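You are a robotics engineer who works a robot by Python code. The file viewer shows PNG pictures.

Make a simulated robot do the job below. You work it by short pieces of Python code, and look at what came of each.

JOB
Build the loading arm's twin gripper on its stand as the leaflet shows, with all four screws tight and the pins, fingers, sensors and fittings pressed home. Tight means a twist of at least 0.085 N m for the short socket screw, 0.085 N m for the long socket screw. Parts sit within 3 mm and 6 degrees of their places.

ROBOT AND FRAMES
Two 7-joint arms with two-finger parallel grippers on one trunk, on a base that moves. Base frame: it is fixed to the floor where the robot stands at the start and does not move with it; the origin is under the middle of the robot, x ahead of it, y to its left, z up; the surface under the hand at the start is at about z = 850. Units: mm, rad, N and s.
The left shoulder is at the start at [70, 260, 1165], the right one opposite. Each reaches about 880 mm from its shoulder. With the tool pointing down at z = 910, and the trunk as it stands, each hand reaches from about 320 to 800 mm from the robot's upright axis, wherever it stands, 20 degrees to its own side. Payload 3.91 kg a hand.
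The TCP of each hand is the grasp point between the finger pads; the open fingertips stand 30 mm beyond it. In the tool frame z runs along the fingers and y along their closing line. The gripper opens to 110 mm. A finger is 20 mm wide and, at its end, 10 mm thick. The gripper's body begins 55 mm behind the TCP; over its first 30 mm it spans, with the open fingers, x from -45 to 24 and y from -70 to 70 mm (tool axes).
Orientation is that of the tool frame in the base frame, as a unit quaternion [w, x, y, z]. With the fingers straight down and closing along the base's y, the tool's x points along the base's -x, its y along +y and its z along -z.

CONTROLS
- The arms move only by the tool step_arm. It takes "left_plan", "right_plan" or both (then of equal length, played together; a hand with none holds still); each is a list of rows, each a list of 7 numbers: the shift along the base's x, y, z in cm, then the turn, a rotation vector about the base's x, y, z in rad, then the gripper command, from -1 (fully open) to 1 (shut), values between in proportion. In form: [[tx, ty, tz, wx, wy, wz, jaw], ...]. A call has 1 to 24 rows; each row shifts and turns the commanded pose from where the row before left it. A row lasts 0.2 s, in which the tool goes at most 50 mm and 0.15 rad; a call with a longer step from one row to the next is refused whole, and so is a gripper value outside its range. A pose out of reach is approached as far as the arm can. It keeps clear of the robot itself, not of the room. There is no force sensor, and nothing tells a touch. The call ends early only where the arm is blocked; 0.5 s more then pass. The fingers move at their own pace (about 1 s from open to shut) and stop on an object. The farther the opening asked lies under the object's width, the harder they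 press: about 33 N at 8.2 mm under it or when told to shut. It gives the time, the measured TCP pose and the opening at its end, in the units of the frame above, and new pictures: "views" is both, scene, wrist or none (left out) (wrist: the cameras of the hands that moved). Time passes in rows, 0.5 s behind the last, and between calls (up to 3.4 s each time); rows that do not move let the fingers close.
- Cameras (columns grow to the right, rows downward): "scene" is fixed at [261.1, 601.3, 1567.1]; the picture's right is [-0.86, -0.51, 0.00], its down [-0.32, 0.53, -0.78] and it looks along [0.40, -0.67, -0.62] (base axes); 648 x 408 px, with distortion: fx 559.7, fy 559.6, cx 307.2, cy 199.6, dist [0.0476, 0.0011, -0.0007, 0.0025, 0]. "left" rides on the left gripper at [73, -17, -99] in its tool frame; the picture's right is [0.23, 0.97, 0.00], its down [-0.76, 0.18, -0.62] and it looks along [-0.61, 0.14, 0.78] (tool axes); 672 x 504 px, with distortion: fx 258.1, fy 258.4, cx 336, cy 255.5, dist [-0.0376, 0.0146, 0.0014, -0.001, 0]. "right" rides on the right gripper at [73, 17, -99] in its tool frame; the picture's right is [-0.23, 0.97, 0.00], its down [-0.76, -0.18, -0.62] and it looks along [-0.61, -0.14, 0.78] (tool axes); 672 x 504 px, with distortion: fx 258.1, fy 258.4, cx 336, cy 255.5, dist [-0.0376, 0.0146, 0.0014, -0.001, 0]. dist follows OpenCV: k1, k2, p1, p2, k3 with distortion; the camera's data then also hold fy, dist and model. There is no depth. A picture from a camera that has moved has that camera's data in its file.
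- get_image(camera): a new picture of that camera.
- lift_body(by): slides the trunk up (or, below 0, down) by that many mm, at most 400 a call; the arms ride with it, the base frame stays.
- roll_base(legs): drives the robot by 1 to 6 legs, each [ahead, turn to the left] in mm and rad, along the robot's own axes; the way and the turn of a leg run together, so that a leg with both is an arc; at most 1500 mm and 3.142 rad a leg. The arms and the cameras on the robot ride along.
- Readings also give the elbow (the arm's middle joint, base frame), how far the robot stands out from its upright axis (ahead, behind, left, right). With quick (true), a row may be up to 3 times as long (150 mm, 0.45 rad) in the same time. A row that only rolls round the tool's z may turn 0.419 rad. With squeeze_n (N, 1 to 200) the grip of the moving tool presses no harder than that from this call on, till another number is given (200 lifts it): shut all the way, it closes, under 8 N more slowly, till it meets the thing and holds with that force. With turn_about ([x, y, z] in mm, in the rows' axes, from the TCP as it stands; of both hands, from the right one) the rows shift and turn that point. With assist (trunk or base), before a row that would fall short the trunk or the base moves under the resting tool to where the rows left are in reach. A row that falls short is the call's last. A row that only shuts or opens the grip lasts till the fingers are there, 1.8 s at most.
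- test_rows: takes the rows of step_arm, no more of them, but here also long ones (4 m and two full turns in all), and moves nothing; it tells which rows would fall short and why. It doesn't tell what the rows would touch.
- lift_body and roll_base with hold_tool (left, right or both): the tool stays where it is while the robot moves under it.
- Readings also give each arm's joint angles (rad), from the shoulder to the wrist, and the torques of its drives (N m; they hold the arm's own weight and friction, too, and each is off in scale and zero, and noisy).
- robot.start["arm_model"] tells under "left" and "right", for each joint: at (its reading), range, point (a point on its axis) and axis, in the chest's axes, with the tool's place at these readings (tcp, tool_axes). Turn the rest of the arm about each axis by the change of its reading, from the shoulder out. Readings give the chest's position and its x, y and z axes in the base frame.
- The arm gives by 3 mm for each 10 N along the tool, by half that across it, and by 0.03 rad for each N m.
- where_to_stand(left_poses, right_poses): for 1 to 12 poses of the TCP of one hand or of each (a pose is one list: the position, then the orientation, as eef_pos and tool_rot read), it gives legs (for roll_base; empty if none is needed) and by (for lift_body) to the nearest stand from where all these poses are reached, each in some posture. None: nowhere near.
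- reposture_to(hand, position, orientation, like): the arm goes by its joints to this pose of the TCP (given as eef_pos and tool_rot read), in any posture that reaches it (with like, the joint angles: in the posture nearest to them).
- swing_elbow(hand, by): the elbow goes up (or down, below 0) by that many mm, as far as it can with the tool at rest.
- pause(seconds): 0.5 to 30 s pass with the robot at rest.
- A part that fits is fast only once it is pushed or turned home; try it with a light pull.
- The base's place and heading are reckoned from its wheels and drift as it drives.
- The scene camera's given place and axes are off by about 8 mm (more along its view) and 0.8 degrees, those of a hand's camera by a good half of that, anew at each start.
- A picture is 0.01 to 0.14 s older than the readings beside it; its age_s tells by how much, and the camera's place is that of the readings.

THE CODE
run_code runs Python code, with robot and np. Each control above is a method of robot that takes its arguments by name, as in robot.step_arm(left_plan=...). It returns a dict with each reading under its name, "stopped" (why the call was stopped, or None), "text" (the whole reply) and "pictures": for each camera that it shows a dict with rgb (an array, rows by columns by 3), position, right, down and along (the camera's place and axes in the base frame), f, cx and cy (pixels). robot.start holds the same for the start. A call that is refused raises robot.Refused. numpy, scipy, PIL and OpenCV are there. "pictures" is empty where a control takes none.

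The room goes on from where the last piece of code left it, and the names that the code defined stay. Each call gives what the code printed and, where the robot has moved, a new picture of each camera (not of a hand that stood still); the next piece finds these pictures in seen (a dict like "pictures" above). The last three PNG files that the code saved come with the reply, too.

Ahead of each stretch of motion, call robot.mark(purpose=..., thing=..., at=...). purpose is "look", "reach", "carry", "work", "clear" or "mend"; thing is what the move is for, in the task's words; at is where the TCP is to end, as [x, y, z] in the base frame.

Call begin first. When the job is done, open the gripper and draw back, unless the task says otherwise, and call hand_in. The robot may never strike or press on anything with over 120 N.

Request:
begin()

```text
The code runs in /workdir/runs/start0.
clock: 0.0
left_eef_pos: [593.9, 94.6, 1197.1]
left_tool_rot: [0.0, 0.001, 1.0, 0.001]
left_width: 110.4
left_joint angles: [2.328, -0.157, -2.384, 0.897, -1.459, 1.133, 2.349]
left_joint torques: [24.65, 4.54, 1.97, -5.52, -0.2, 0.06, -0.04]
left_elbow: [355.6, 177.9, 1402.2]
right_eef_pos: [474.4, -419.6, 1204.6]
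right_tool_rot: [0.0, 0.0, 1.0, 0.0]
right_width: 109.9
right_joint angles: [-0.405, 2.56, 0.515, 1.623, -1.36, 0.867, 2.192]
right_joint torques: [15.89, 11.15, 4.27, -5.0, 0.03, 0.08, -0.17]
right_elbow: [222.6, -456.0, 1453.6]
trunk travel left (down, up): [-675.0, 265.0]
robot x, y, heading: [-1.3, -1.4, -0.005]
stands out: [648.0, 284.0, 325.0, 537.0]
chest position: [-0.9, -0.7, 1165.6]
chest axes: [[1.0, 0.0, -0.0002], [0.0, 1.0, 0.0002], [0.0002, -0.0002, 1.0]]
at 0 s; pictures: scene, right, left
```

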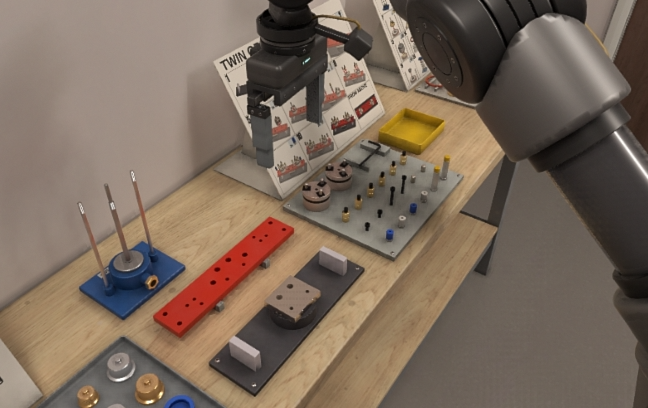

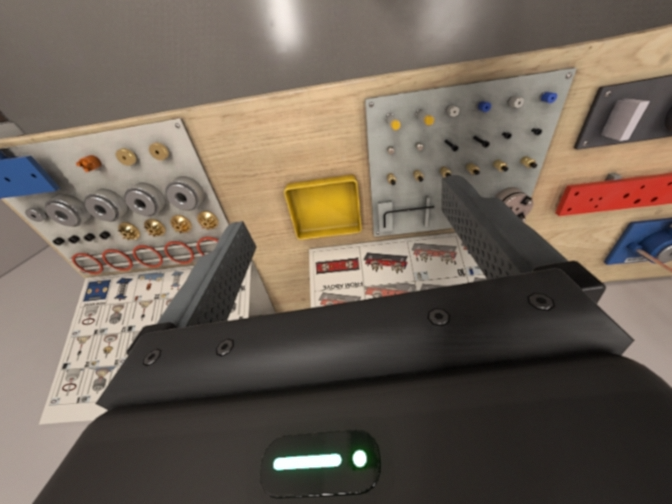

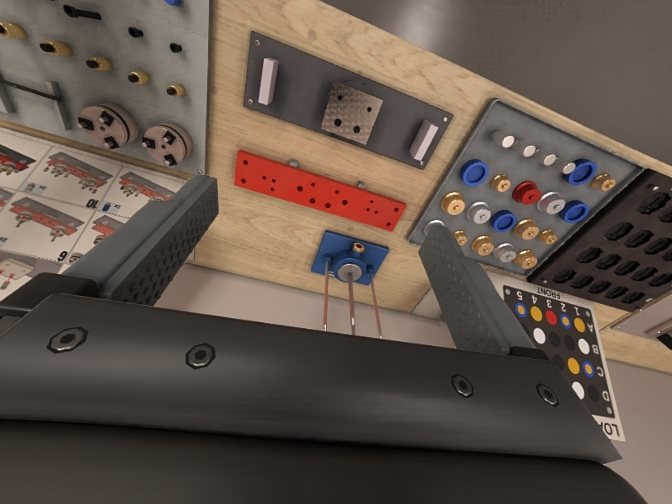

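```python
import numpy as np, cv2, os
from PIL import Image
print(os.getcwd())
print(robot.start.keys())
for k,v in robot.start['pictures'].items():
    print(k,{a:(b if a!='rgb' else b.shape) for a,b in v.items()})
print(robot.start['arm_model'])
print(robot.start['text'])
def save(name,rgb,box=None,s=3,rot=0):
    im=rgb
    if box is not None:
        x0,y0,x1,y1=box
        im=im[y0:y1,x0:x1]
    im=cv2.resize(im,None,fx=s,fy=s,interpolation=cv2.INTER_CUBIC)
    if rot: im=np.rot90(im,rot)
    Image.fromarray(np.ascontiguousarray(im)).save(name)
P0=robot.start['pictures']
save('a.png',P0['scene']['rgb'],(200,0,480,270),5)
save('b.png',P0['right']['rgb'],(280,50,672,320),4,2)
save('c.png',P0['left']['rgb'],(0,0,460,320),3,2)
```

```text
/workdir/runs/start0
dict_keys(['stopped', 'text', 'clock', 'left_eef_pos', 'left_tool_rot', 'left_width', 'left_joint angles', 'left_joint torques', 'left_elbow', 'right_eef_pos', 'right_tool_rot', 'right_width', 'right_joint angles', 'right_joint torques', 'right_elbow', 'trunk travel left (down, up)', 'robot x, y, heading', 'stands out', 'chest position', 'chest axes', 'pictures', 'arm_model'])
scene {'position': array([ 261.1,  601.3, 1567.1]), 'right': array([-0.8589, -0.5121,  0.    ]), 'down': array([-0.3186,  0.5345, -0.7828]), 'along': array([ 0.4009, -0.6724, -0.6222]), 'f': 559.7, 'cx': 307.2, 'cy': 199.6, 'fy': 559.6, 'dist': array([ 0.0476,  0.0011, -0.0007,  0.0025,  0.    ]), 'model': 'radial', 'age_s': 0.035, 'rgb': (408, 648, 3)}
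right {'position': array([ 401.4, -400.6, 1303.2]), 'right': array([0.2279, 0.9737, 0.0013]), 'down': array([ 0.7619, -0.1792,  0.6225]), 'along': array([ 0.6064, -0.1409, -0.7826]), 'f': 258.1, 'cx': 336.0, 'cy': 255.5, 'fy': 258.4, 'dist': array([-0.0376,  0.0146,  0.0014, -0.001 ,  0.    ]), 'model': 'radial', 'age_s': 0.026, 'rgb': (504, 672, 3)}
left {'position': array([ 521.4,   77.9, 1296.6]), 'right': array([-2.269e-01,  9.739e-01, -9.000e-04]), 'down': array([0.761 , 0.1779, 0.6238]), 'along': array([ 0.6077,  0.1409, -0.7816]), 'f': 258.1, 'cx': 336.0, 'cy': 255.5, 'fy': 258.4, 'dist': array([-0.0376,  0.0146,  0.0014, -0.001 ,  0.    ]), 'model': 'radial', 'age_s': 0.033, 'rgb': (504, 672, 3)}
{'left': {'at': [2.32757, -0.15621, -2.38499, 0.8964, -1.45997, 1.13289, 2.34956], 'range': [[-1.15192, 2.96706], [-0.40143, 2.56563], [-2.56563, 2.56563], [0.03491, 2.51327], [-1.46608, 1.46608], [-2.00713, 2.00713], [-3.00197, 3.00197]], 'point': [[69.8, 188.0, 0.1], [69.8, 260.3, 0.0], [151.3, 242.7, 77.0], [354.6, 180.5, 238.1], [544.3, 44.4, 255.3], [593.7, 94.3, 222.5], [593.7, 94.3, 167.5]], 'axis': [[0.0, -1.0, 0.0002], [-0.6867, 0.0001, 0.727], [-0.7181, 0.1555, -0.6783], [0.5536, 0.7182, -0.4215], [-0.2976, -0.3021, -0.9056], [-0.7118, 0.7024, -0.0004], [-0.0003, 0.0002, 1.0]], 'slides': [False, False, False, False, False, False, False], 'tcp': [593.7, 94.3, 32.5], 'tool_axes': [[-1.0, 0.0001, -0.0003], [0.0001, 1.0, -0.0002], [0.0003, -0.0002, -1.0]]}, 'right': {'at': [-0.40561, 2.56005, 0.514, 1.62263, -1.36031, 0.86656, 2.19126], 'range': [[-1.15192, 2.96706], [-0.40143, 2.56563], [-2.56563, 2.56563], [0.03491, 2.51327], [-1.46608, 1.46608], [-2.00713, 2.00713], [-3.00197, 3.00197]], 'point': [[69.8, -187.6, 0.1], [69.8, -260.0, 0.1], [107.2, -322.3, 87.3],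 [222.6, -455.0, 287.8], [440.5, -369.6, 280.1], [474.8, -417.6, 229.9], [474.8, -417.6, 174.9]], 'axis': [[0.0, -1.0, 0.0002], [-0.9189, 0.0001, 0.3945], [0.3296, -0.5492, 0.7679], [-0.2631, 0.7277, 0.6334], [0.3761, -0.5272, 0.762], [0.8138, 0.5811, 0.0004], [0.0002, 0.0005, -1.0]], 'slides': [False, False, False, False, False, False, False], 'tcp': [474.9, -417.5, 39.9], 'tool_axes': [[-1.0, 0.0004, -0.0002], [0.0004, 1.0, 0.0005], [0.0002, 0.0005, -1.0]]}}
clock: 0.0
left_eef_pos: [593.9, 94.6, 1197.1]
left_tool_rot: [0.0, 0.001, 1.0, 0.001]
left_width: 110.4
left_joint angles: [2.328, -0.157, -2.384, 0.897, -1.459, 1.133, 2.349]
left_joint torques: [24.65, 4.54, 1.97, -5.52, -0.2, 0.06, -0.04]
left_elbow: [355.6, 177.9, 1402.2]
right_eef_pos: [474.4, -419.6, 1204.6]
right_tool_rot: [0.0, 0.0, 1.0, 0.0]
right_width: 109.9
right_joint angles: [-0.405, 2.56, 0.515, 1.623, -1.36, 0.867, 2.192]
right_joint torques: [15.89, 11.15, 4.27, -5.0, 0.03, 0.08, -0.17]
right_elbow: [222.6, -456.0, 1453.6]
trunk travel left (down, up): [-675.0, 265.0]
robot x, y, heading: [-1.3, -1.4, -0.005]
stands out: [648.0, 284.0, 325.0, 537.0]
chest position: [-0.9, -0.7, 1165.6]
chest axes: [[1.0, 0.0, -0.0002], [0.0, 1.0, 0.0002], [0.0002, -0.0002, 1.0]]
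at 0 s; pictures: a.png, b.png, c.png
```

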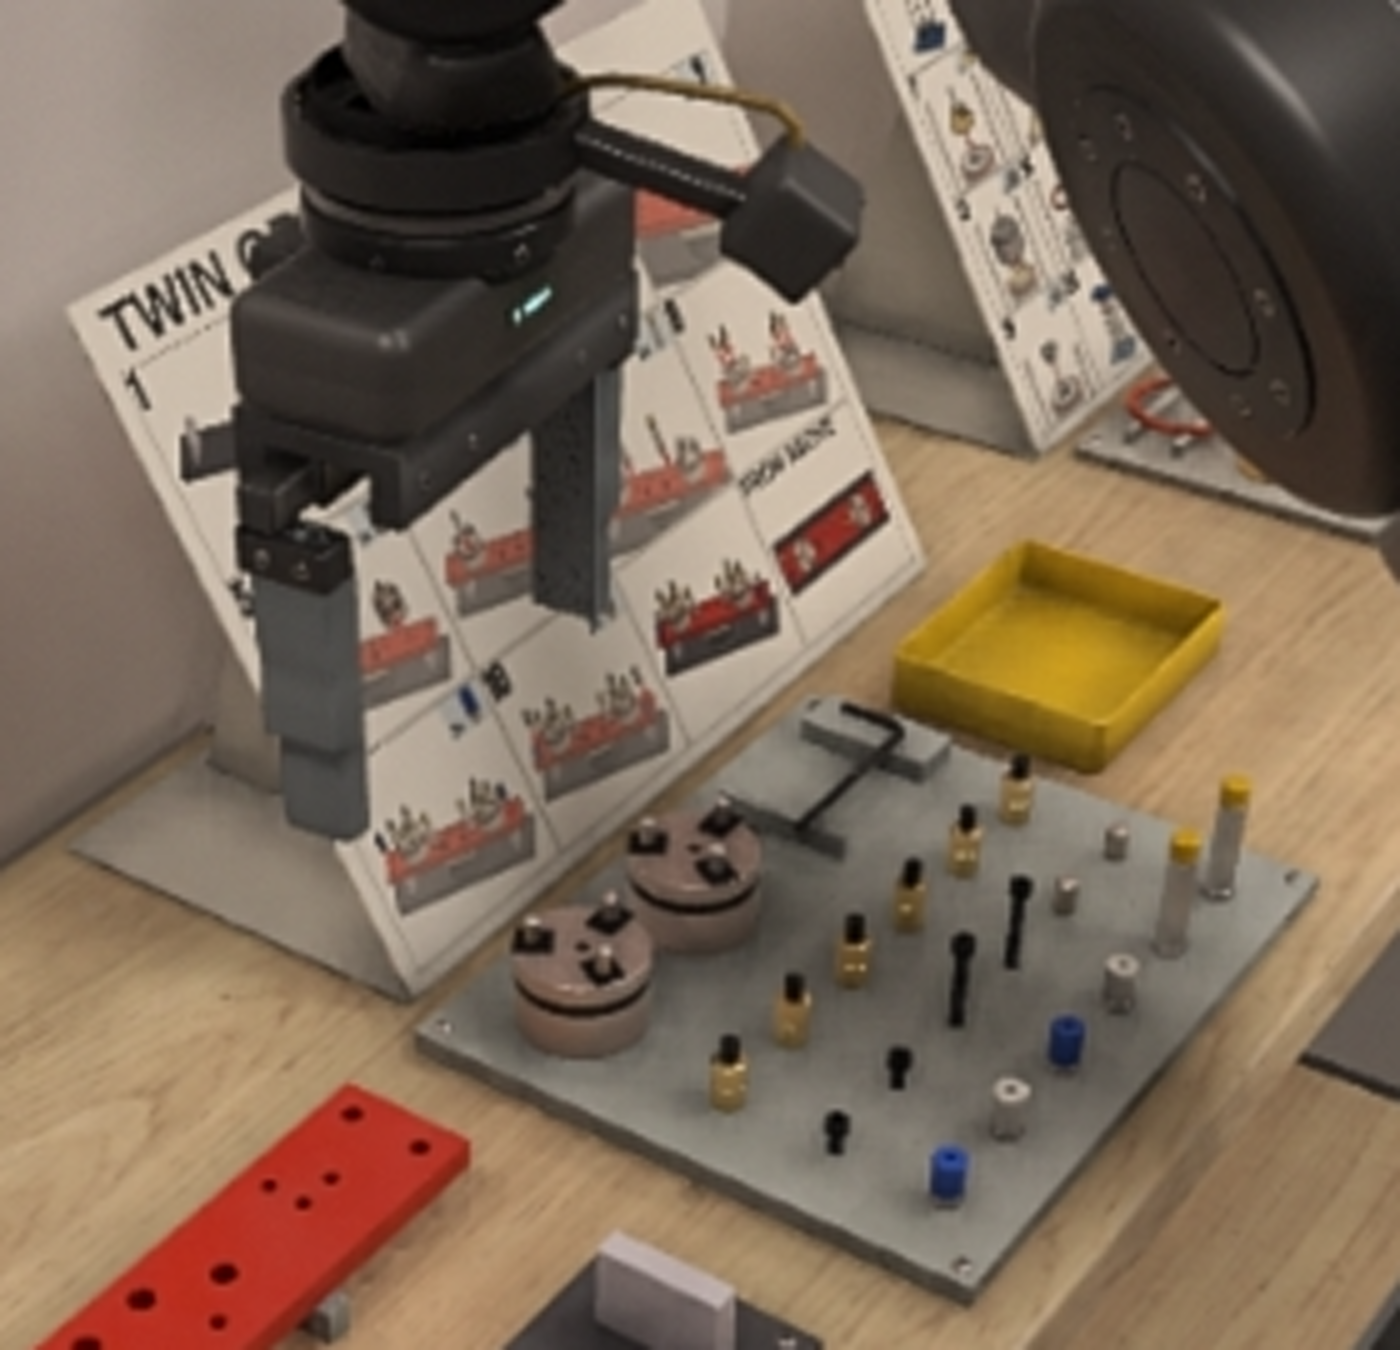

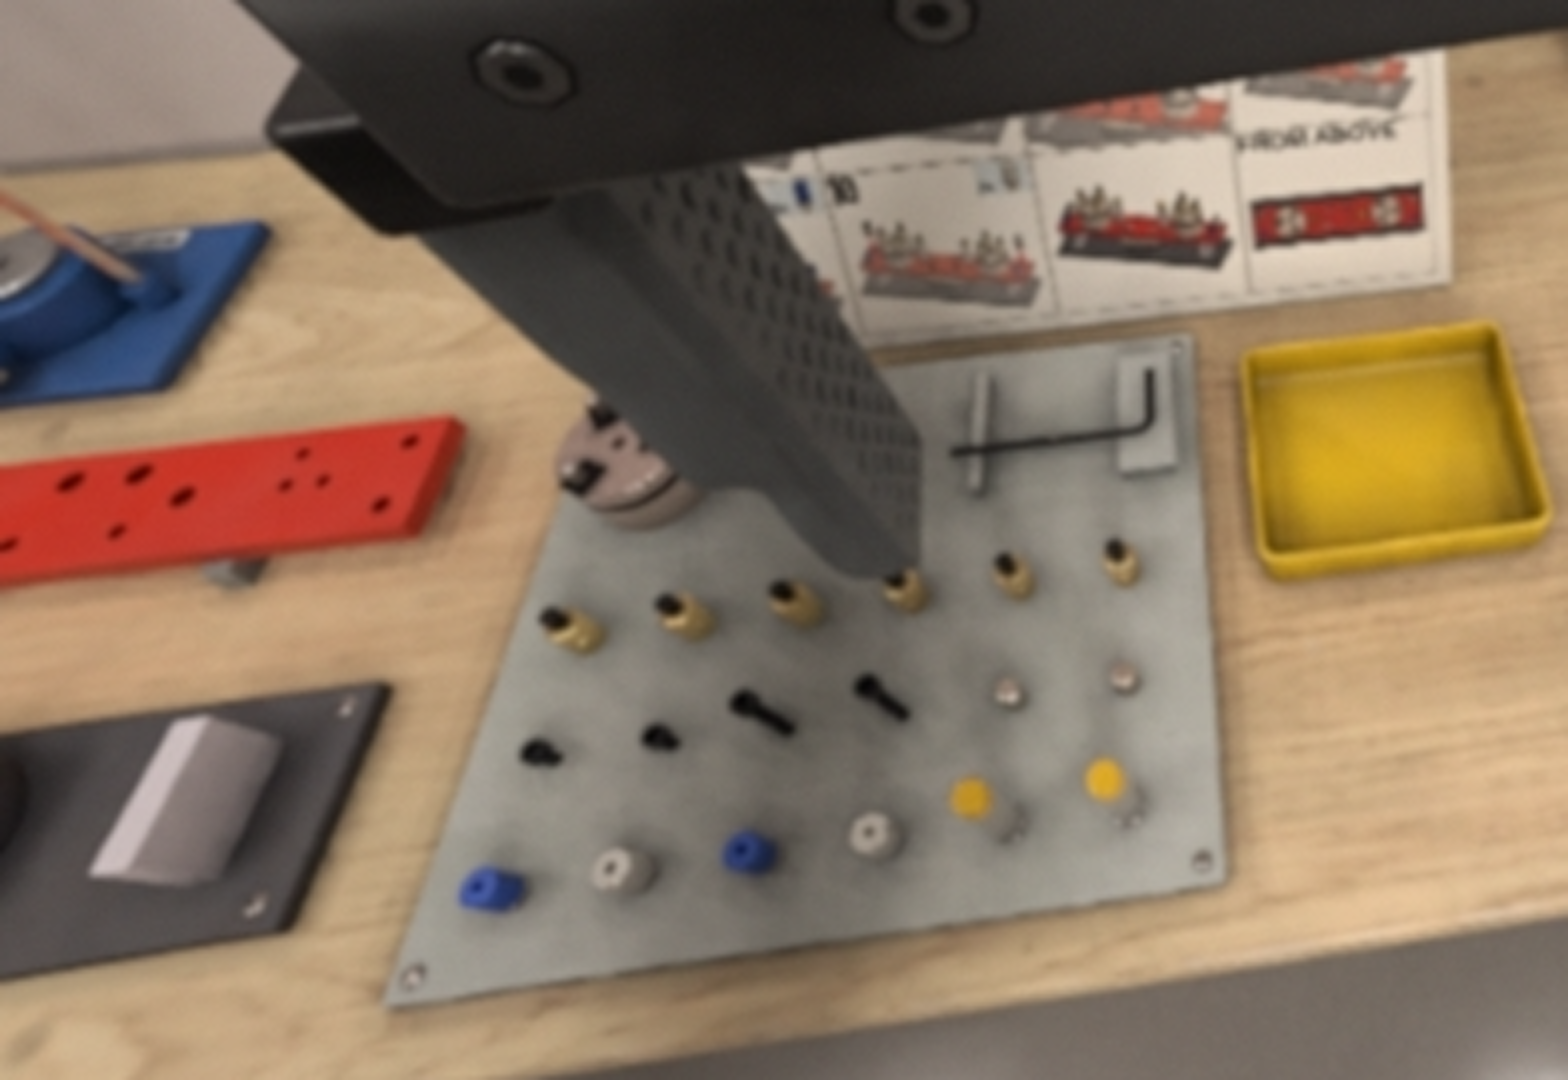

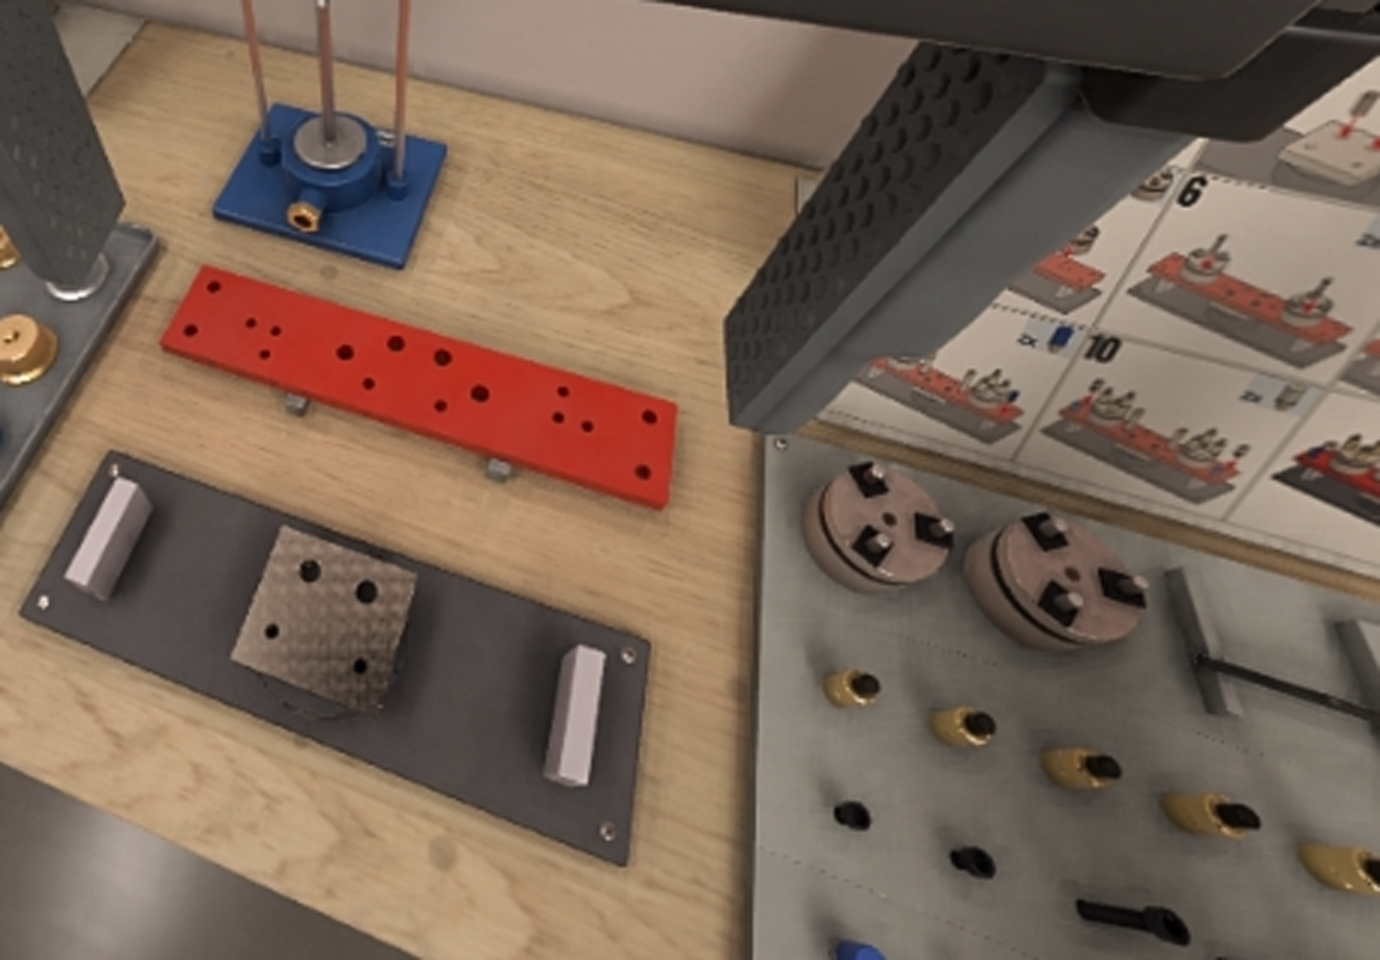

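```python
from scipy.spatial.transform import Rotation as Rot
np.set_printoptions(precision=2,suppress=True,linewidth=160)
def Kd(p): return np.array([[p['f'],0,p['cx']],[0,p.get('fy',p['f']),p['cy']],[0,0,1.]]),np.array(p['dist'],float)
def Rc(p):
    R=np.array([p['right'],p['down'],p['along']],float).T
    u,s,vt=np.linalg.svd(R); return u@vt
def ray(p,uv):
    K,d=Kd(p)
    n=cv2.undistortPointsIter(np.array(uv,float).reshape(-1,1,2),K,d,None,None,(cv2.TERM_CRITERIA_COUNT|cv2.TERM_CRITERIA_EPS,50,1e-9)).reshape(-1,2)
    v=np.c_[n,np.ones(len(n))]@Rc(p).T
    return v/np.linalg.norm(v,axis=1,keepdims=True)
def onz(p,uv,z):
    v=ray(p,uv); o=np.array(p['position'],float)
    r=o+v*((z-o[2])/v[:,2])[:,None]
    return r[0] if np.ndim(uv)==1 else r
def proj(p,X):
    X1=np.atleast_2d(np.array(X,float))
    K,d=Kd(p); c=(X1-p['position'])@Rc(p)
    r=cv2.projectPoints(c.reshape(-1,1,3),np.zeros(3),np.zeros(3),K,d)[0].reshape(-1,2)
    return r[0] if np.ndim(X)==1 else r
def tri(obs):
    A=np.zeros((3,3));b=np.zeros(3)
    for p,uv in obs:
        v=ray(p,uv)[0];M=np.eye(3)-np.outer(v,v);A+=M;b+=M@p['position']
    X=np.linalg.solve(A,b)
    return X,[float(np.round(np.linalg.norm(proj(p,X)-uv),2)) for p,uv in obs]
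S,L,R_=P0['scene'],P0['left'],P0['right']
# board corner screws
def fromcrop(uv,box,s,rot=0):
    u,v=uv; x0,y0,x1,y1=box
    if rot==2: u=(x1-x0)*s-1-u; v=(y1-y0)*s-1-v
    return np.array([(u+.5)/s-.5+x0,(v+.5)/s-.5+y0])
a=lambda u,v:fromcrop((u,v),(200,0,480,270),5)
b=lambda u,v:fromcrop((u,v),(280,50,672,320),4,2)
c=lambda u,v:fromcrop((u,v),(0,0,460,320),3,2)
print('board far-left screw',tri([(S,a(443,1025)),(L,c(781,443))]))
print('board near-left screw',tri([(S,a(962,1265)),(R_,b(413,976))]))
print('board near-right screw',tri([(S,a(1291,878)),(R_,b(1203,861))]))
print('bar hole far right',tri([(S,a(351,1113)),(R_,b(410,442)),(L,c(649,416))]))
print('bar hole near right',tri([(S,a(420,1146)),(R_,b(380,504)),(L,c(643,472))]))
print('leaflet br',tri([(S,a(927,565)),(R_,b(1450,283))]))
print('leaflet bl',onz(S,a(408,995),850))
print('leaflet tl ray',ray(S,a(68,308)))
for z in (1000,1050,1100,1150): print(onz(S,a(68,308),z))
save('a.png',P0['scene']['rgb'],(60,150,400,408),4)
```

```text
board far-left screw (array([ 724.93, -107.44,  881.21]), [0.86, 1.08])
board near-left screw (array([497.4 , -91.29, 877.03]), [1.4, 2.01])
board near-right screw (array([ 471.99, -364.41,  884.38]), [1.77, 2.74])
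bar hole far right (array([717.36, -33.69, 890.93]), [1.99, 2.45, 0.6])
bar hole near right (array([685.64, -31.13, 891.32]), [1.89, 2.17, 0.45])
leaflet br (array([ 708.88, -528.86,  877.79]), [2.79, 3.28])
leaflet bl [ 770.91 -148.97  850.  ]
leaflet tl ray [[ 0.6  -0.69 -0.41]]
[1084.29 -347.3  1000.  ]
[1011.71 -263.67 1050.  ]
[ 939.13 -180.03 1100.  ]
[ 866.55  -96.39 1150.  ]
at 0 s; pictures: a.png
```

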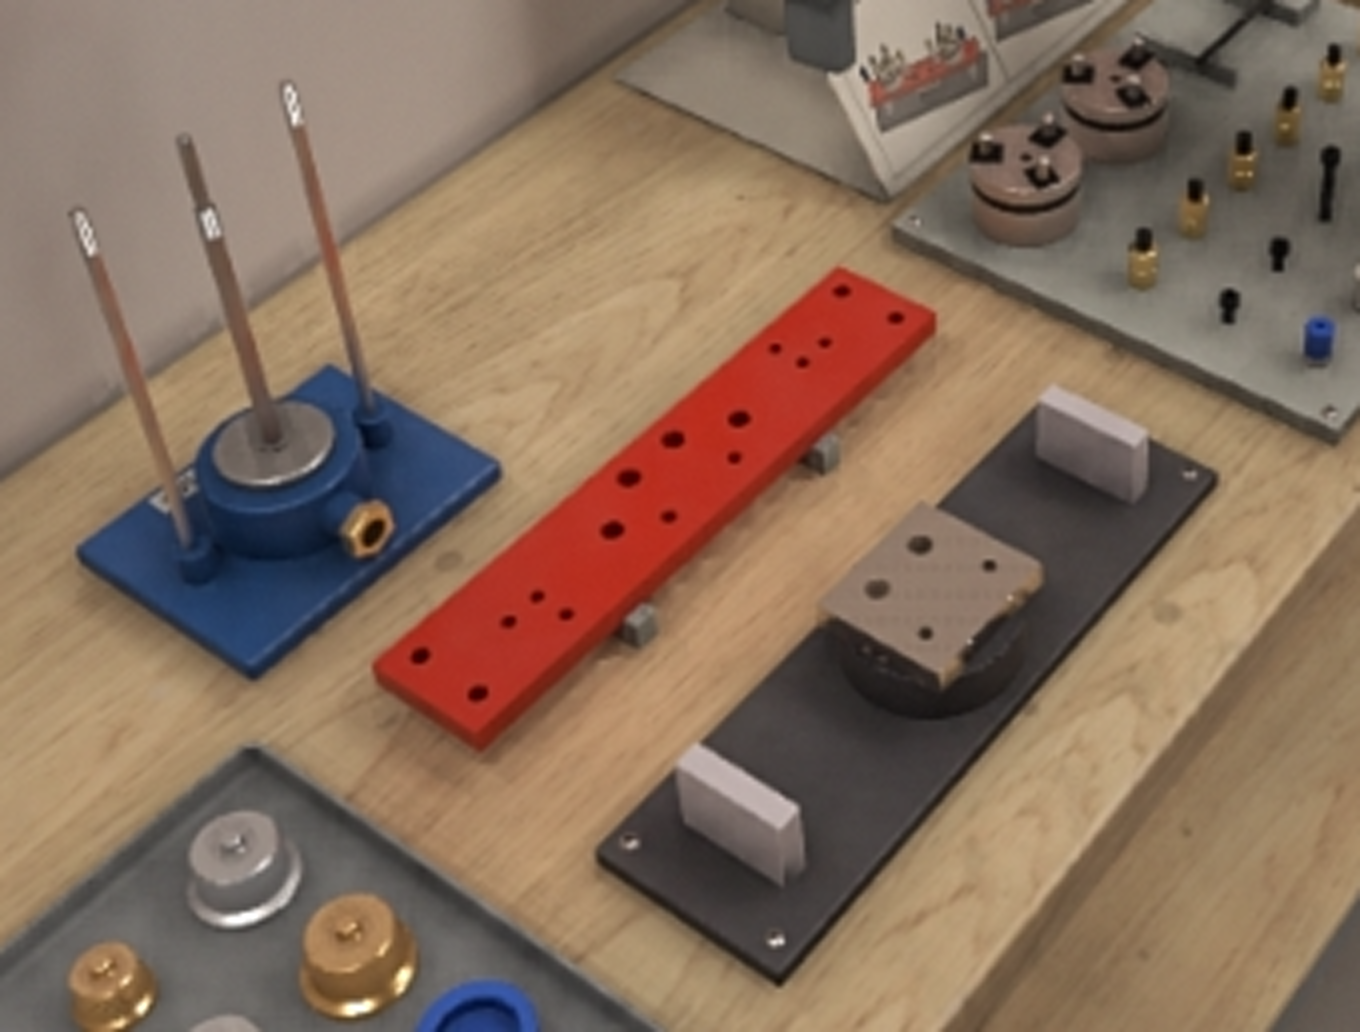

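```python
from scipy.optimize import least_squares
AM=robot.start['arm_model']
def fk(h,q):
    m=AM[h]; R=np.eye(3); t=np.zeros(3); pts=[]
    for i in range(7):
        ax=np.array(m['axis'][i]);ax/=np.linalg.norm(ax);p=np.array(m['point'][i])
        pts.append(R@p+t)
        Ri=Rot.from_rotvec(ax*(q[i]-m['at'][i])).as_matrix()
        t=t+R@(p-Ri@p); R=R@Ri
    return R@np.array(m['tcp'])+t, R@np.array(m['tool_axes']).T, np.array(pts)
def q2R(q): return Rot.from_quat([q[1],q[2],q[3],q[0]]).as_matrix()
def R2q(R):
    x=Rot.from_matrix(R).as_quat(); return [float(x[3]),float(x[0]),float(x[1]),float(x[2])]
RD=np.diag([-1.,1,-1])
def Rz(a): return Rot.from_rotvec([0,0,a]).as_matrix()
def Ry(a): return Rot.from_rotvec([0,a,0]).as_matrix()
def Rx(a): return Rot.from_rotvec([a,0,0]).as_matrix()
pts={'pinA':onz(R_,b(1008,690),893),'pinB':onz(R_,b(1124,676),893),'senB':onz(R_,b(1105,778),930),'fin6':onz(R_,b(1115,548),912),'fin1':onz(R_,b(553,618),912),'fit1':onz(R_,b(482,888),900),'key':onz(R_,b(1145,430),895),'body1':onz(L,c(889,519),912),'body2':onz(L,c(1073,574),912),'barc':onz(L,c(412,373),890),'standc':tri([(L,c(366,591)),(S,fromcrop((919,544),(60,150,400,408),4))])[0],'restL':onz(L,c(105,530),910),'restR':onz(L,c(582,715),910)}
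for k,v in pts.items(): print(k,v)
qd=R2q(RD)
pl=[list(map(float,v+[0,0,25]))+qd for k,v in pts.items() if k!='key']
print(robot.where_to_stand(left_poses=pl)['text'])
print(robot.where_to_stand(right_poses=pl)['text'])
print('table edge',onz(L,c(0,765),868),onz(L,c(395,959),868),onz(R_,b(700,1040),868),onz(R_,b(1567,915),868))
```

```text
pinA [ 541.1  -301.16  893.  ]
pinB [ 536.5  -345.31  893.  ]
senB [ 492.57 -340.6   930.  ]
fin6 [ 580.63 -349.58  912.  ]
fin1 [ 599.99 -134.1   912.  ]
fit1 [ 511.68 -123.6   900.  ]
key [ 640.83 -365.9   895.  ]
body1 [ 680.48 -141.9   912.  ]
body2 [ 673.11 -221.37  912.  ]
barc [714.75  98.14 890.  ]
standc [594.25  96.53 914.22]
restL [591.62 224.05 910.  ]
restR [568.35  -2.72 910.  ]
legs: [[0.0, -1.25], [237.2, 0.0], [0.0, 0.988]]
by: -200.0
legs: [[0.0, 0.785], [106.1, 0.0], [0.0, -0.524]]
by: -100.0
table edge [493.61 242.94 868.  ] [473.05  56.27 868.  ] [ 455.26 -187.25  868.  ] [ 423.93 -488.69  868.  ]
at 0 s; pictures: scene
```

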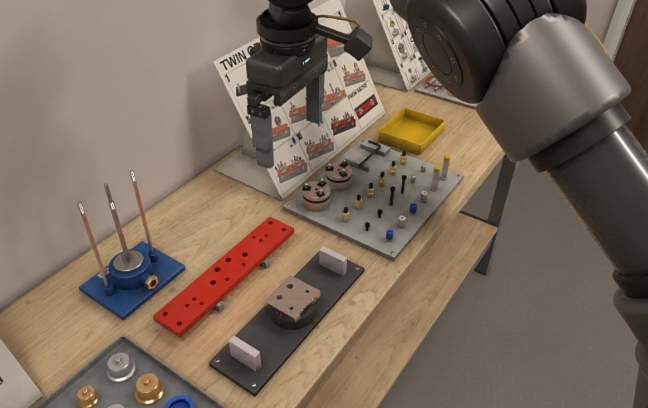

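```python
def onplane(p,uv,n,d):
    v=ray(p,uv)[0];o=np.array(p['position']);return o+v*(d-o@n)/(v@n)
n=np.array([1,-0.095,0]);
for uv in [(497,228),(378,405),(483,273),(330,368),(462,208)]: print(uv,onplane(S,uv,n,468),onplane(S,uv,n,490))
def ik(h,p,R,q0,w=0.0):
    m=AM[h];lo,hi=np.array(m['range']).T
    def f(q):
        a,B,_=fk(h,q)
        return np.r_[(a-p),200*Rot.from_matrix(B@R.T).as_rotvec(),w*((q-(lo+hi)/2)/((hi-lo)/2))**3]
    r=least_squares(f,np.clip(q0,lo+1e-3,hi-1e-3),bounds=(lo,hi))
    return r.x,np.linalg.norm(r.fun[:6]),np.min(np.minimum(r.x-lo,hi-r.x))
for dz in (0,-80):
  for h,names in (('left',['barc','standc','restL','restR','fit1','fin1','body1']),('right',['pinA','pinB','senB','fin6','fin1','body1','key','restR','standc','restL'])):
    for k in names:
        out=[]
        for up in (10,100):
            q,e,mg=ik(h,pts[k]+[0,0,up]-np.array([100,0,1165+dz]),RD,np.array(AM[h]['at']),0.5)
            out.append((round(e,1),round(mg,2),q))
        print(dz,h,k,out[0],out[1][:2])
```

```text
(497, 228) [ 406.94 -642.79  560.27] [ 419.09 -746.45  476.37]
(378, 405) [465.7  -24.18 519.11] [482.75 -76.3  431.79]
(483, 273) [ 408.58 -625.47  401.55] [ 420.87 -727.69  304.42]
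(330, 368) [483.53 163.53 863.09] [502.07 127.05 804.43]
(462, 208) [ 439.69 -298.03  859.02] [ 454.57 -372.97  800.02]
0 left barc (np.float64(0.0), np.float64(0.25), array([ 1.77,  0.07, -2.04,  1.17, -1.22,  0.36,  2.69])) (np.float64(0.0), np.float64(0.24))
0 left standc (np.float64(11.9), np.float64(0.0), array([ 1.7 ,  0.25, -1.68,  1.73, -1.47,  0.14,  3.  ])) (np.float64(12.7), np.float64(0.0))
0 left restL (np.float64(0.0), np.float64(0.04), array([ 1.93,  0.52, -2.07,  1.95, -1.17,  0.17,  2.97])) (np.float64(0.0), np.float64(0.03))
0 left restR (np.float64(29.3), np.float64(0.0), array([ 1.68, -0.01, -1.68,  1.52, -1.47,  0.19,  3.  ])) (np.float64(30.3), np.float64(0.0))
0 left fit1 (np.float64(43.0), np.float64(0.0), array([ 1.69, -0.4 , -1.73,  1.16, -1.47,  0.29,  3.  ])) (np.float64(44.4), np.float64(0.0))
0 left fin1 (np.float64(1.2), np.float64(0.0), array([ 1.71, -0.4 , -1.73,  0.98, -1.46,  0.22,  2.95])) (np.float64(2.4), np.float64(0.0))
0 left body1 (np.float64(28.8), np.float64(0.0), array([ 1.77, -0.4 , -2.  ,  0.84, -1.18,  0.45,  2.89])) (np.float64(29.9), np.float64(0.0))
0 right pinA (np.float64(0.0), np.float64(0.08), array([-1.04,  2.49,  0.73,  2.16, -0.94,  0.09,  2.93])) (np.float64(0.0), np.float64(0.07))
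0 right pinB (np.float64(0.0), np.float64(0.16), array([-0.98,  2.4 ,  0.62,  2.15, -0.92,  0.1 ,  2.8 ])) (np.float64(0.0), np.float64(0.17))
0 right senB (np.float64(0.0), np.float64(0.09), array([-0.82,  2.37,  0.59,  2.33, -0.94,  0.12,  2.91])) (np.float64(0.0), np.float64(0.1))
0 right fin6 (np.float64(0.0), np.float64(0.13), array([-0.98,  2.43,  0.67,  1.98, -0.96,  0.22,  2.71])) (np.float64(0.0), np.float64(0.12))
0 right fin1 (np.float64(71.1), np.float64(0.0), array([-1.15,  2.57,  1.04,  2.05, -0.89,  0.14,  3.  ])) (np.float64(56.4), np.float64(0.0))
0 right body1 (np.float64(89.7), np.float64(0.0), array([-1.15,  2.57,  0.99,  1.87, -0.83,  0.17,  2.88])) (np.float64(74.8), np.float64(0.0))
0 right key (np.float64(0.0), np.float64(0.06), array([-1.09,  2.5 ,  0.69,  1.71, -0.95,  0.3 ,  2.56])) (np.float64(0.0), np.float64(0.06))
0 right restR (np.float64(153.8), np.float64(0.0), array([-1.15,  2.57,  1.04,  2.16, -0.64,  0.07,  3.  ])) (np.float64(139.3), np.float64(0.0))
0 right standc (np.float64(227.0), np.float64(0.0), array([-1.15,  2.57,  1.06,  2.16, -0.51,  0.04,  3.  ])) (np.float64(209.5), np.float64(0.0))
0 right restL (np.float64(327.6), np.float64(0.0), array([-1.15,  2.57,  1.08,  2.19, -0.38, -0.01,  3.  ])) (np.float64(307.5), np.float64(0.0))
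-80 left barc (np.float64(0.0), np.float64(0.24), array([ 1.95,  0.05, -2.1 ,  1.21, -1.22,  0.53,  2.72])) (np.float64(0.0), np.float64(0.23))
-80 left standc (np.float64(13.1), np.float64(0.0), array([ 1.9 ,  0.24, -1.71,  1.73, -1.47,  0.34,  3.  ])) (np.float64(4.3), np.float64(0.0))
-80 left restL (np.float64(0.0), np.float64(0.03), array([ 2.13,  0.51, -2.09,  1.97, -1.18,  0.36,  2.97])) (np.float64(0.0), np.float64(0.09))
-80 left restR (np.float64(30.8), np.float64(0.0), array([ 1.89, -0.03, -1.71,  1.51, -1.47,  0.41,  3.  ])) (np.float64(21.6), np.float64(0.0))
-80 left fit1 (np.float64(44.8), np.float64(0.0), array([ 1.91, -0.4 , -1.74,  1.19, -1.47,  0.52,  3.  ])) (np.float64(35.4), np.float64(0.0))
-80 left fin1 (np.float64(2.1), np.float64(0.0), array([ 1.93, -0.4 , -1.81,  1.03, -1.41,  0.48,  3.  ])) (np.float64(7.4), np.float64(0.0))
-80 left body1 (np.float64(29.5), np.float64(0.0), array([ 1.98, -0.4 , -2.11,  0.91, -1.08,  0.69,  3.  ])) (np.float64(35.1), np.float64(0.0))
-80 right pinA (np.float64(0.0), np.float64(0.06), array([-0.85,  2.47,  0.78,  2.18, -1.03,  0.29,  2.94])) (np.float64(0.0), np.float64(0.08))
-80 right pinB (np.float64(0.0), np.float64(0.17), array([-0.78,  2.39,  0.66,  2.17, -1.02,  0.29,  2.81])) (np.float64(0.0), np.float64(0.15))
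-80 right senB (np.float64(0.0), np.float64(0.09), array([-0.6 ,  2.37,  0.64,  2.33, -1.03,  0.36,  2.91])) (np.float64(0.0), np.float64(0.16))
-80 right fin6 (np.float64(0.0), np.float64(0.13), array([-0.8 ,  2.44,  0.7 ,  1.99, -1.06,  0.39,  2.7 ])) (np.float64(0.0), np.float64(0.08))
-80 right fin1 (np.float64(57.2), np.float64(0.0), array([-1.15,  2.57,  1.31,  2.  , -1.17,  0.28,  3.  ])) (np.float64(57.1), np.float64(0.0))
-80 right body1 (np.float64(75.6), np.float64(0.0), array([-1.15,  2.57,  1.24,  1.82, -1.09,  0.26,  2.87])) (np.float64(76.4), np.float64(0.0))
-80 right key (np.float64(0.0), np.float64(0.06), array([-0.93,  2.5 ,  0.7 ,  1.72, -1.06,  0.44,  2.54])) (np.float64(0.0), np.float64(0.01))
-80 right restR (np.float64(140.2), np.float64(0.0), array([-1.15,  2.57,  1.27,  2.1 , -0.85,  0.22,  3.  ])) (np.float64(137.1), np.float64(0.0))
-80 right standc (np.float64(210.8), np.float64(0.0), array([-1.15,  2.57,  1.24,  2.11, -0.64,  0.13,  3.  ])) (np.float64(205.0), np.float64(0.0))
-80 right restL (np.float64(309.2), np.float64(0.0), array([-1.15,  2.57,  1.21,  2.16, -0.45,  0.05,  3.  ])) (np.float64(299.3), np.float64(0.0))
at 0 s; pictures: none, as the robot has not moved
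```

```python
import time
def _rv(ax,a):
    x,y,z=ax;c,s=np.cos(a),np.sin(a);C=1-c
    return np.array([[c+x*x*C,x*y*C-z*s,x*z*C+y*s],[y*x*C+z*s,c+y*y*C,y*z*C-x*s],[z*x*C-y*s,z*y*C+x*s,c+z*z*C]])
MD={h:dict(ax=np.array(AM[h]['axis'])/np.linalg.norm(AM[h]['axis'],axis=1,keepdims=True),p=np.array(AM[h]['point']),at=np.array(AM[h]['at']),lo=np.array(AM[h]['range'])[:,0],hi=np.array(AM[h]['range'])[:,1],tcp=np.array(AM[h]['tcp']),R=np.array(AM[h]['tool_axes']).T) for h in AM}
def fkj(h,q):
    m=MD[h];R=np.eye(3);t=np.zeros(3);P=np.zeros((7,3));A=np.zeros((7,3))
    for i in range(7):
        P[i]=R@m['p'][i]+t;A[i]=R@m['ax'][i]
        Ri=_rv(m['ax'][i],q[i]-m['at'][i]);t=t+R@(m['p'][i]-Ri@m['p'][i]);R=R@Ri
    x=R@m['tcp']+t
    J=np.r_[np.cross(A,x-P).T,300*A.T]
    return x,R@m['R'],P,J
def ik2(h,p,R,q0,it=80,cen=0.05):
    m=MD[h];q=np.array(q0,float);lo,hi=m['lo'],m['hi']
    for k in range(it):
        x,B,P,J=fkj(h,q)
        e=np.r_[p-x,300*cv2.Rodrigues(R@B.T)[0].ravel()]
        Ji=J.T@np.linalg.inv(J@J.T+(25 if k<it-10 else 1)*np.eye(6))
        g=np.exp(-(q-lo)/0.3)-np.exp(-(hi-q)/0.3)
        dq=Ji@e+((np.eye(7)-Ji@J)@g*0.25 if k<it-10 else 0)
        n=np.abs(dq).max()
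        if n>0.4:dq*=0.4/n
        q=np.clip(q+dq,lo,hi)
    x,B,P,J=fkj(h,q)
    e=np.linalg.norm(np.r_[p-x,300*cv2.Rodrigues(R@B.T)[0].ravel()])
    return q,e,np.min(np.minimum(q-lo,hi-q)),P[3]
rng=np.random.default_rng(0)
def fams(h,p,R,n=25):
    out=[]
    for i in range(n):
        q,e,mg,el=ik2(h,p,R,rng.uniform(MD[h]['lo'],MD[h]['hi']))
        if e<1 and not any(np.abs(q-o[0]).max()<0.3 for o in out): out.append((q,mg,el))
    return sorted(out,key=lambda o:-o[1])
t=time.time()
for dz in (-100,50,200):
  for h,k in (('left','standc'),('left','fin1'),('right','pinA'),('right','standc')):
    for q,mg,el in fams(h,pts[k]+[0,0,20]-np.array([100,0,1165+dz]),RD): print(dz,h,k,q,round(mg,2),el+[100,0,1165+dz])
print(time.time()-t)
```

```text
-100 right pinA [ 2.25  0.74 -2.15  2.17 -1.22  0.35  2.92] 0.08 [ 411.54 -495.6  1238.91]
-100 right pinA [-0.77  2.48  0.78  2.17 -1.04  0.37  2.93] 0.07 [ 402.13 -476.39 1273.28]
-100 right standc [ 2.3  -0.35 -2.26  1.4  -0.67  0.81 -2.82] 0.05 [ 442.19 -106.92 1280.8 ]
50 right pinA [ 1.81  0.76 -2.1   2.11 -1.18 -0.03  2.87] 0.13 [ 458.27 -500.56 1270.49]
50 right pinA [-1.12  2.53  0.66  2.12 -0.85  0.01  2.91] 0.04 [ 468.18 -462.35 1334.13]
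50 right standc [ 1.95 -0.38 -2.28  1.36 -0.78  0.5  -2.89] 0.02 [ 495.8   -97.36 1322.  ]
200 left standc [ 1.37  0.2  -1.86  1.52 -1.24 -0.18  2.89] 0.11 [ 536.91  308.14 1281.03]
200 right pinA [ 1.34  0.74 -1.93  1.83 -1.11 -0.29  2.63] 0.36 [ 458.87 -493.01 1285.78]
200 right standc [ 1.28 -0.33 -1.74  0.86 -1.34 -0.17  2.76] 0.07 [ 501.88 -109.67 1258.93]
200 right standc [ 0.52 -0.38 -0.69  1.19  0.29 -1.83  0.49] 0.02 [ 362.32 -102.17 1078.45]
12.465084552764893
at 0 s; pictures: none, as the robot has not moved
```

```python
def ik3(h,p,R,q0,it=40):
    # ignores joint 7's limit
    m=MD[h];lo,hi=m['lo'].copy(),m['hi'].copy();lo[6]=-99;hi[6]=99
    q=np.array(q0,float)
    for k in range(it):
        x,B,P,J=fkj(h,q)
        e=np.r_[p-x,300*cv2.Rodrigues(R@B.T)[0].ravel()]
        Ji=J.T@np.linalg.inv(J@J.T+(25 if k<it-6 else 1)*np.eye(6))
        g=np.exp(-(q-lo)/0.25)-np.exp(-(hi-q)/0.25)
        dq=Ji@e+((np.eye(7)-Ji@J)@g*0.3 if k<it-6 else 0)
        n=np.abs(dq).max()
        if n>0.4:dq*=0.4/n
        q=np.clip(q+dq,lo,hi)
    x,B,P,J=fkj(h,q)
    e=np.linalg.norm(np.r_[p-x,300*cv2.Rodrigues(R@B.T)[0].ravel()])
    return q,e,np.min(np.minimum(q-lo,hi-q)),P[3]
seeds={'up':[1.5,0.5,-2.1,1.6,-1.0,0.0,2.7],'dn':[0.5,0.2,-0.5,1.3,0,-1.7,0.5]}
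t=time.time()
for dz in (0,120,240):
  for sn,sd in seeds.items():
    print('dz',dz,sn,' (right arm; cols y rel shoulder -100..450 ; rows x rel shoulder)')
    for x in (300,380,460,540):
        row=''
        for y in (-100,0,100,200,300,380,450,520):
            q,e,mg,el=ik3('right',np.array([70+x,-260+y,930-1165-dz]),RD,sd)
            row+=(' %5.2f/%5.2f'%(mg,q[6]) if e<1 else '      -     ')
        print(x,row)
print(time.time()-t)
```

```text
dz 0 up  (right arm; cols y rel shoulder -100..450 ; rows x rel shoulder)
300   0.12/ 2.89  0.06/ 3.26  0.12/ 3.53  0.29/ 3.67  0.23/ 3.70  0.04/ 3.65      -           -     
380   0.25/ 2.71  0.34/ 3.01  0.41/ 3.24  0.45/ 3.38  0.25/ 3.42  0.05/ 3.38      -           -     
460   0.28/ 2.53  0.34/ 2.79  0.39/ 2.99  0.42/ 3.11  0.22/ 3.14      -           -           -     
540   0.28/ 2.32  0.33/ 2.56  0.36/ 2.73  0.36/ 2.82  0.07/ 2.85      -           -           -     
dz 0 dn  (right arm; cols y rel shoulder -100..450 ; rows x rel shoulder)
300       -           -           -           -           -           -           -           -     
380       -           -           -           -           -           -           -           -     
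460       -           -           -           -           -           -           -           -     
540       -           -           -           -           -           -           -           -     
dz 120 up  (right arm; cols y rel shoulder -100..450 ; rows x rel shoulder)
300   0.27/ 2.76  0.21/ 3.13  0.27/ 3.41  0.41/ 3.56  0.20/ 3.58  0.02/ 3.51      -           -     
380   0.34/ 2.61  0.37/ 2.91  0.40/ 3.14  0.41/ 3.28  0.23/ 3.31  0.03/ 3.24      -           -     
460   0.36/ 2.45  0.38/ 2.71  0.40/ 2.90  0.40/ 3.01  0.20/ 3.02      -           -           -     
540   0.36/ 2.26  0.37/ 2.48  0.38/ 2.64  0.35/ 2.72  0.02/ 2.76      -           -           -     
dz 120 dn  (right arm; cols y rel shoulder -100..450 ; rows x rel shoulder)
300       -           -           -           -           -           -           -           -     
380       -           -           -           -           -           -           -           -     
460       -           -           -           -           -           -           -           -     
540       -           -           -       0.03/ 0.21  0.02/ 0.43      -           -           -     
dz 240 up  (right arm; cols y rel shoulder -100..450 ; rows x rel shoulder)
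300   0.45/ 2.51  0.41/ 2.86  0.39/ 3.14  0.37/ 3.30  0.22/ 3.32  0.03/ 3.22      -           -     
380   0.46/ 2.42  0.44/ 2.69  0.42/ 2.91  0.40/ 3.04  0.23/ 3.05  0.00/ 2.91      -           -     
460   0.46/ 2.29  0.45/ 2.51  0.43/ 2.69  0.40/ 2.78  0.15/ 2.73      -           -           -     
540   0.45/ 2.09  0.44/ 2.29  0.41/ 2.42  0.23/ 2.49      -           -           -           -     
dz 240 dn  (right arm; cols y rel shoulder -100..450 ; rows x rel shoulder)
300   0.02/-0.41  0.02/-0.08  0.03/ 0.24  0.04/ 0.49  0.09/ 0.65  0.10/ 0.75      -           -     
380   0.07/-0.33  0.05/-0.09  0.06/ 0.15  0.10/ 0.35  0.17/ 0.52  0.02/ 0.72      -           -     
460   0.15/-0.21  0.14/-0.05  0.15/ 0.13  0.20/ 0.31  0.09/ 0.57      -           -           -     
540   0.30/-0.03  0.28/ 0.09  0.30/ 0.25  0.19/ 0.49  0.04/ 0.77      -           -           -     
3.830965280532837
at 0 s; pictures: none, as the robot has not moved
```

```python
bl=onz(S,a(408,995),866);br=onz(S,a(927,565),866);e=(br-bl)/np.linalg.norm(br-bl)
tl=onplane(S,a(68,308),e,e@bl);print(bl,br,tl,np.linalg.norm(br-bl),np.linalg.norm(tl-bl))
LF=np.array([bl,br,br+tl-bl,tl]);nl=np.cross(e,tl-bl);nl/=np.linalg.norm(nl);print(nl)
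CAM={}
for h in ('left','right'):
    p=P0[h];Rt=q2R(robot.start[h+'_tool_rot']);t=np.array(robot.start[h+'_eef_pos'])
    CAM[h]=(Rt.T@(p['position']-t),Rt.T@Rc(p));print(h,CAM[h])
def camat(h,t,Rt):
    p=dict(P0[h]);o,Q=CAM[h];p['position']=t+Rt@o;M=Rt@Q;p['right'],p['down'],p['along']=M.T;return p
def show(h,t,Rt,poly):
    p=camat(h,t,Rt);im=P0[h]['rgb'].copy()
    for i in range(5):
        s=i/4;u=proj(p,np.linspace(poly[0]+s*(poly[1]-poly[0]),poly[3]+s*(poly[2]-poly[3]),10));cv2.polylines(im,[u.astype(np.int32)],False,(255,0,255),1)
    for i in range(4):
        s=i/3*0.88;u=proj(p,np.linspace(poly[0]+s*(poly[3]-poly[0]),poly[1]+s*(poly[2]-poly[1]),10));cv2.polylines(im,[u.astype(np.int32)],False,(255,0,255),1)
    return im
ims=[]
for t,tilt,yaw in (([700,-330,1075],0.85,0.1),([725,-330,1085],0.7,0.1),([690,-330,1050],1.0,0.1),([720,-280,1085],0.8,0.1)):
    Rt=Rz(yaw)@Ry(-tilt)@RD;t=np.array(t,float)
    tips=[t+Rt@[x,y,30] for x in (-10,10) for y in (-65,65)]
    print(min(abs((x-bl)@nl) for x in tips),abs((camat('right',t,Rt)['position']-bl)@nl))
    ims.append(show('right',t,Rt,LF))
Image.fromarray(np.vstack([np.hstack(ims[:2]),np.hstack(ims[2:])])).save('a.png')
g=P0['right']['rgb'].astype(float).mean(2);print(g[150,440:460].round(), g[230,250:265].round())
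g=P0['left']['rgb'].astype(float).mean(2);print(g[205,210:225].round())
```

```text
[ 759.54 -132.23  866.  ] [ 724.84 -554.99  866.  ] [ 908.24 -144.43 1121.28] 424.18522355771273 295.6846570853197
[-0.86  0.07  0.5 ]
left (array([ 72.47, -16.65, -99.53]), array([[ 0.23, -0.76, -0.61],
       [ 0.97,  0.18,  0.14],
       [ 0.  , -0.62,  0.78]]))
right (array([ 73. ,  19. , -98.6]), array([[-0.23, -0.76, -0.61],
       [ 0.97, -0.18, -0.14],
       [-0.  , -0.62,  0.78]]))
101.63004666019648 254.66102443850832
84.87379127764108 244.8924438145049
98.6053031555394 241.5064843307475
92.82346875891058 248.5420384017877
[111. 108. 105. 104. 103. 104. 104. 101.  97.  96.  94.  81.  64.  42.  27.  30.  43.  63.  81.  92.] [160. 158. 156. 160. 159. 160. 158. 159. 159. 160. 159. 159. 158. 158. 158.]
[ 46.  44.  52.  52.  47.  49.  53.  49.  90. 146. 139. 134. 132. 135. 137.]
at 0 s; pictures: a.png
```

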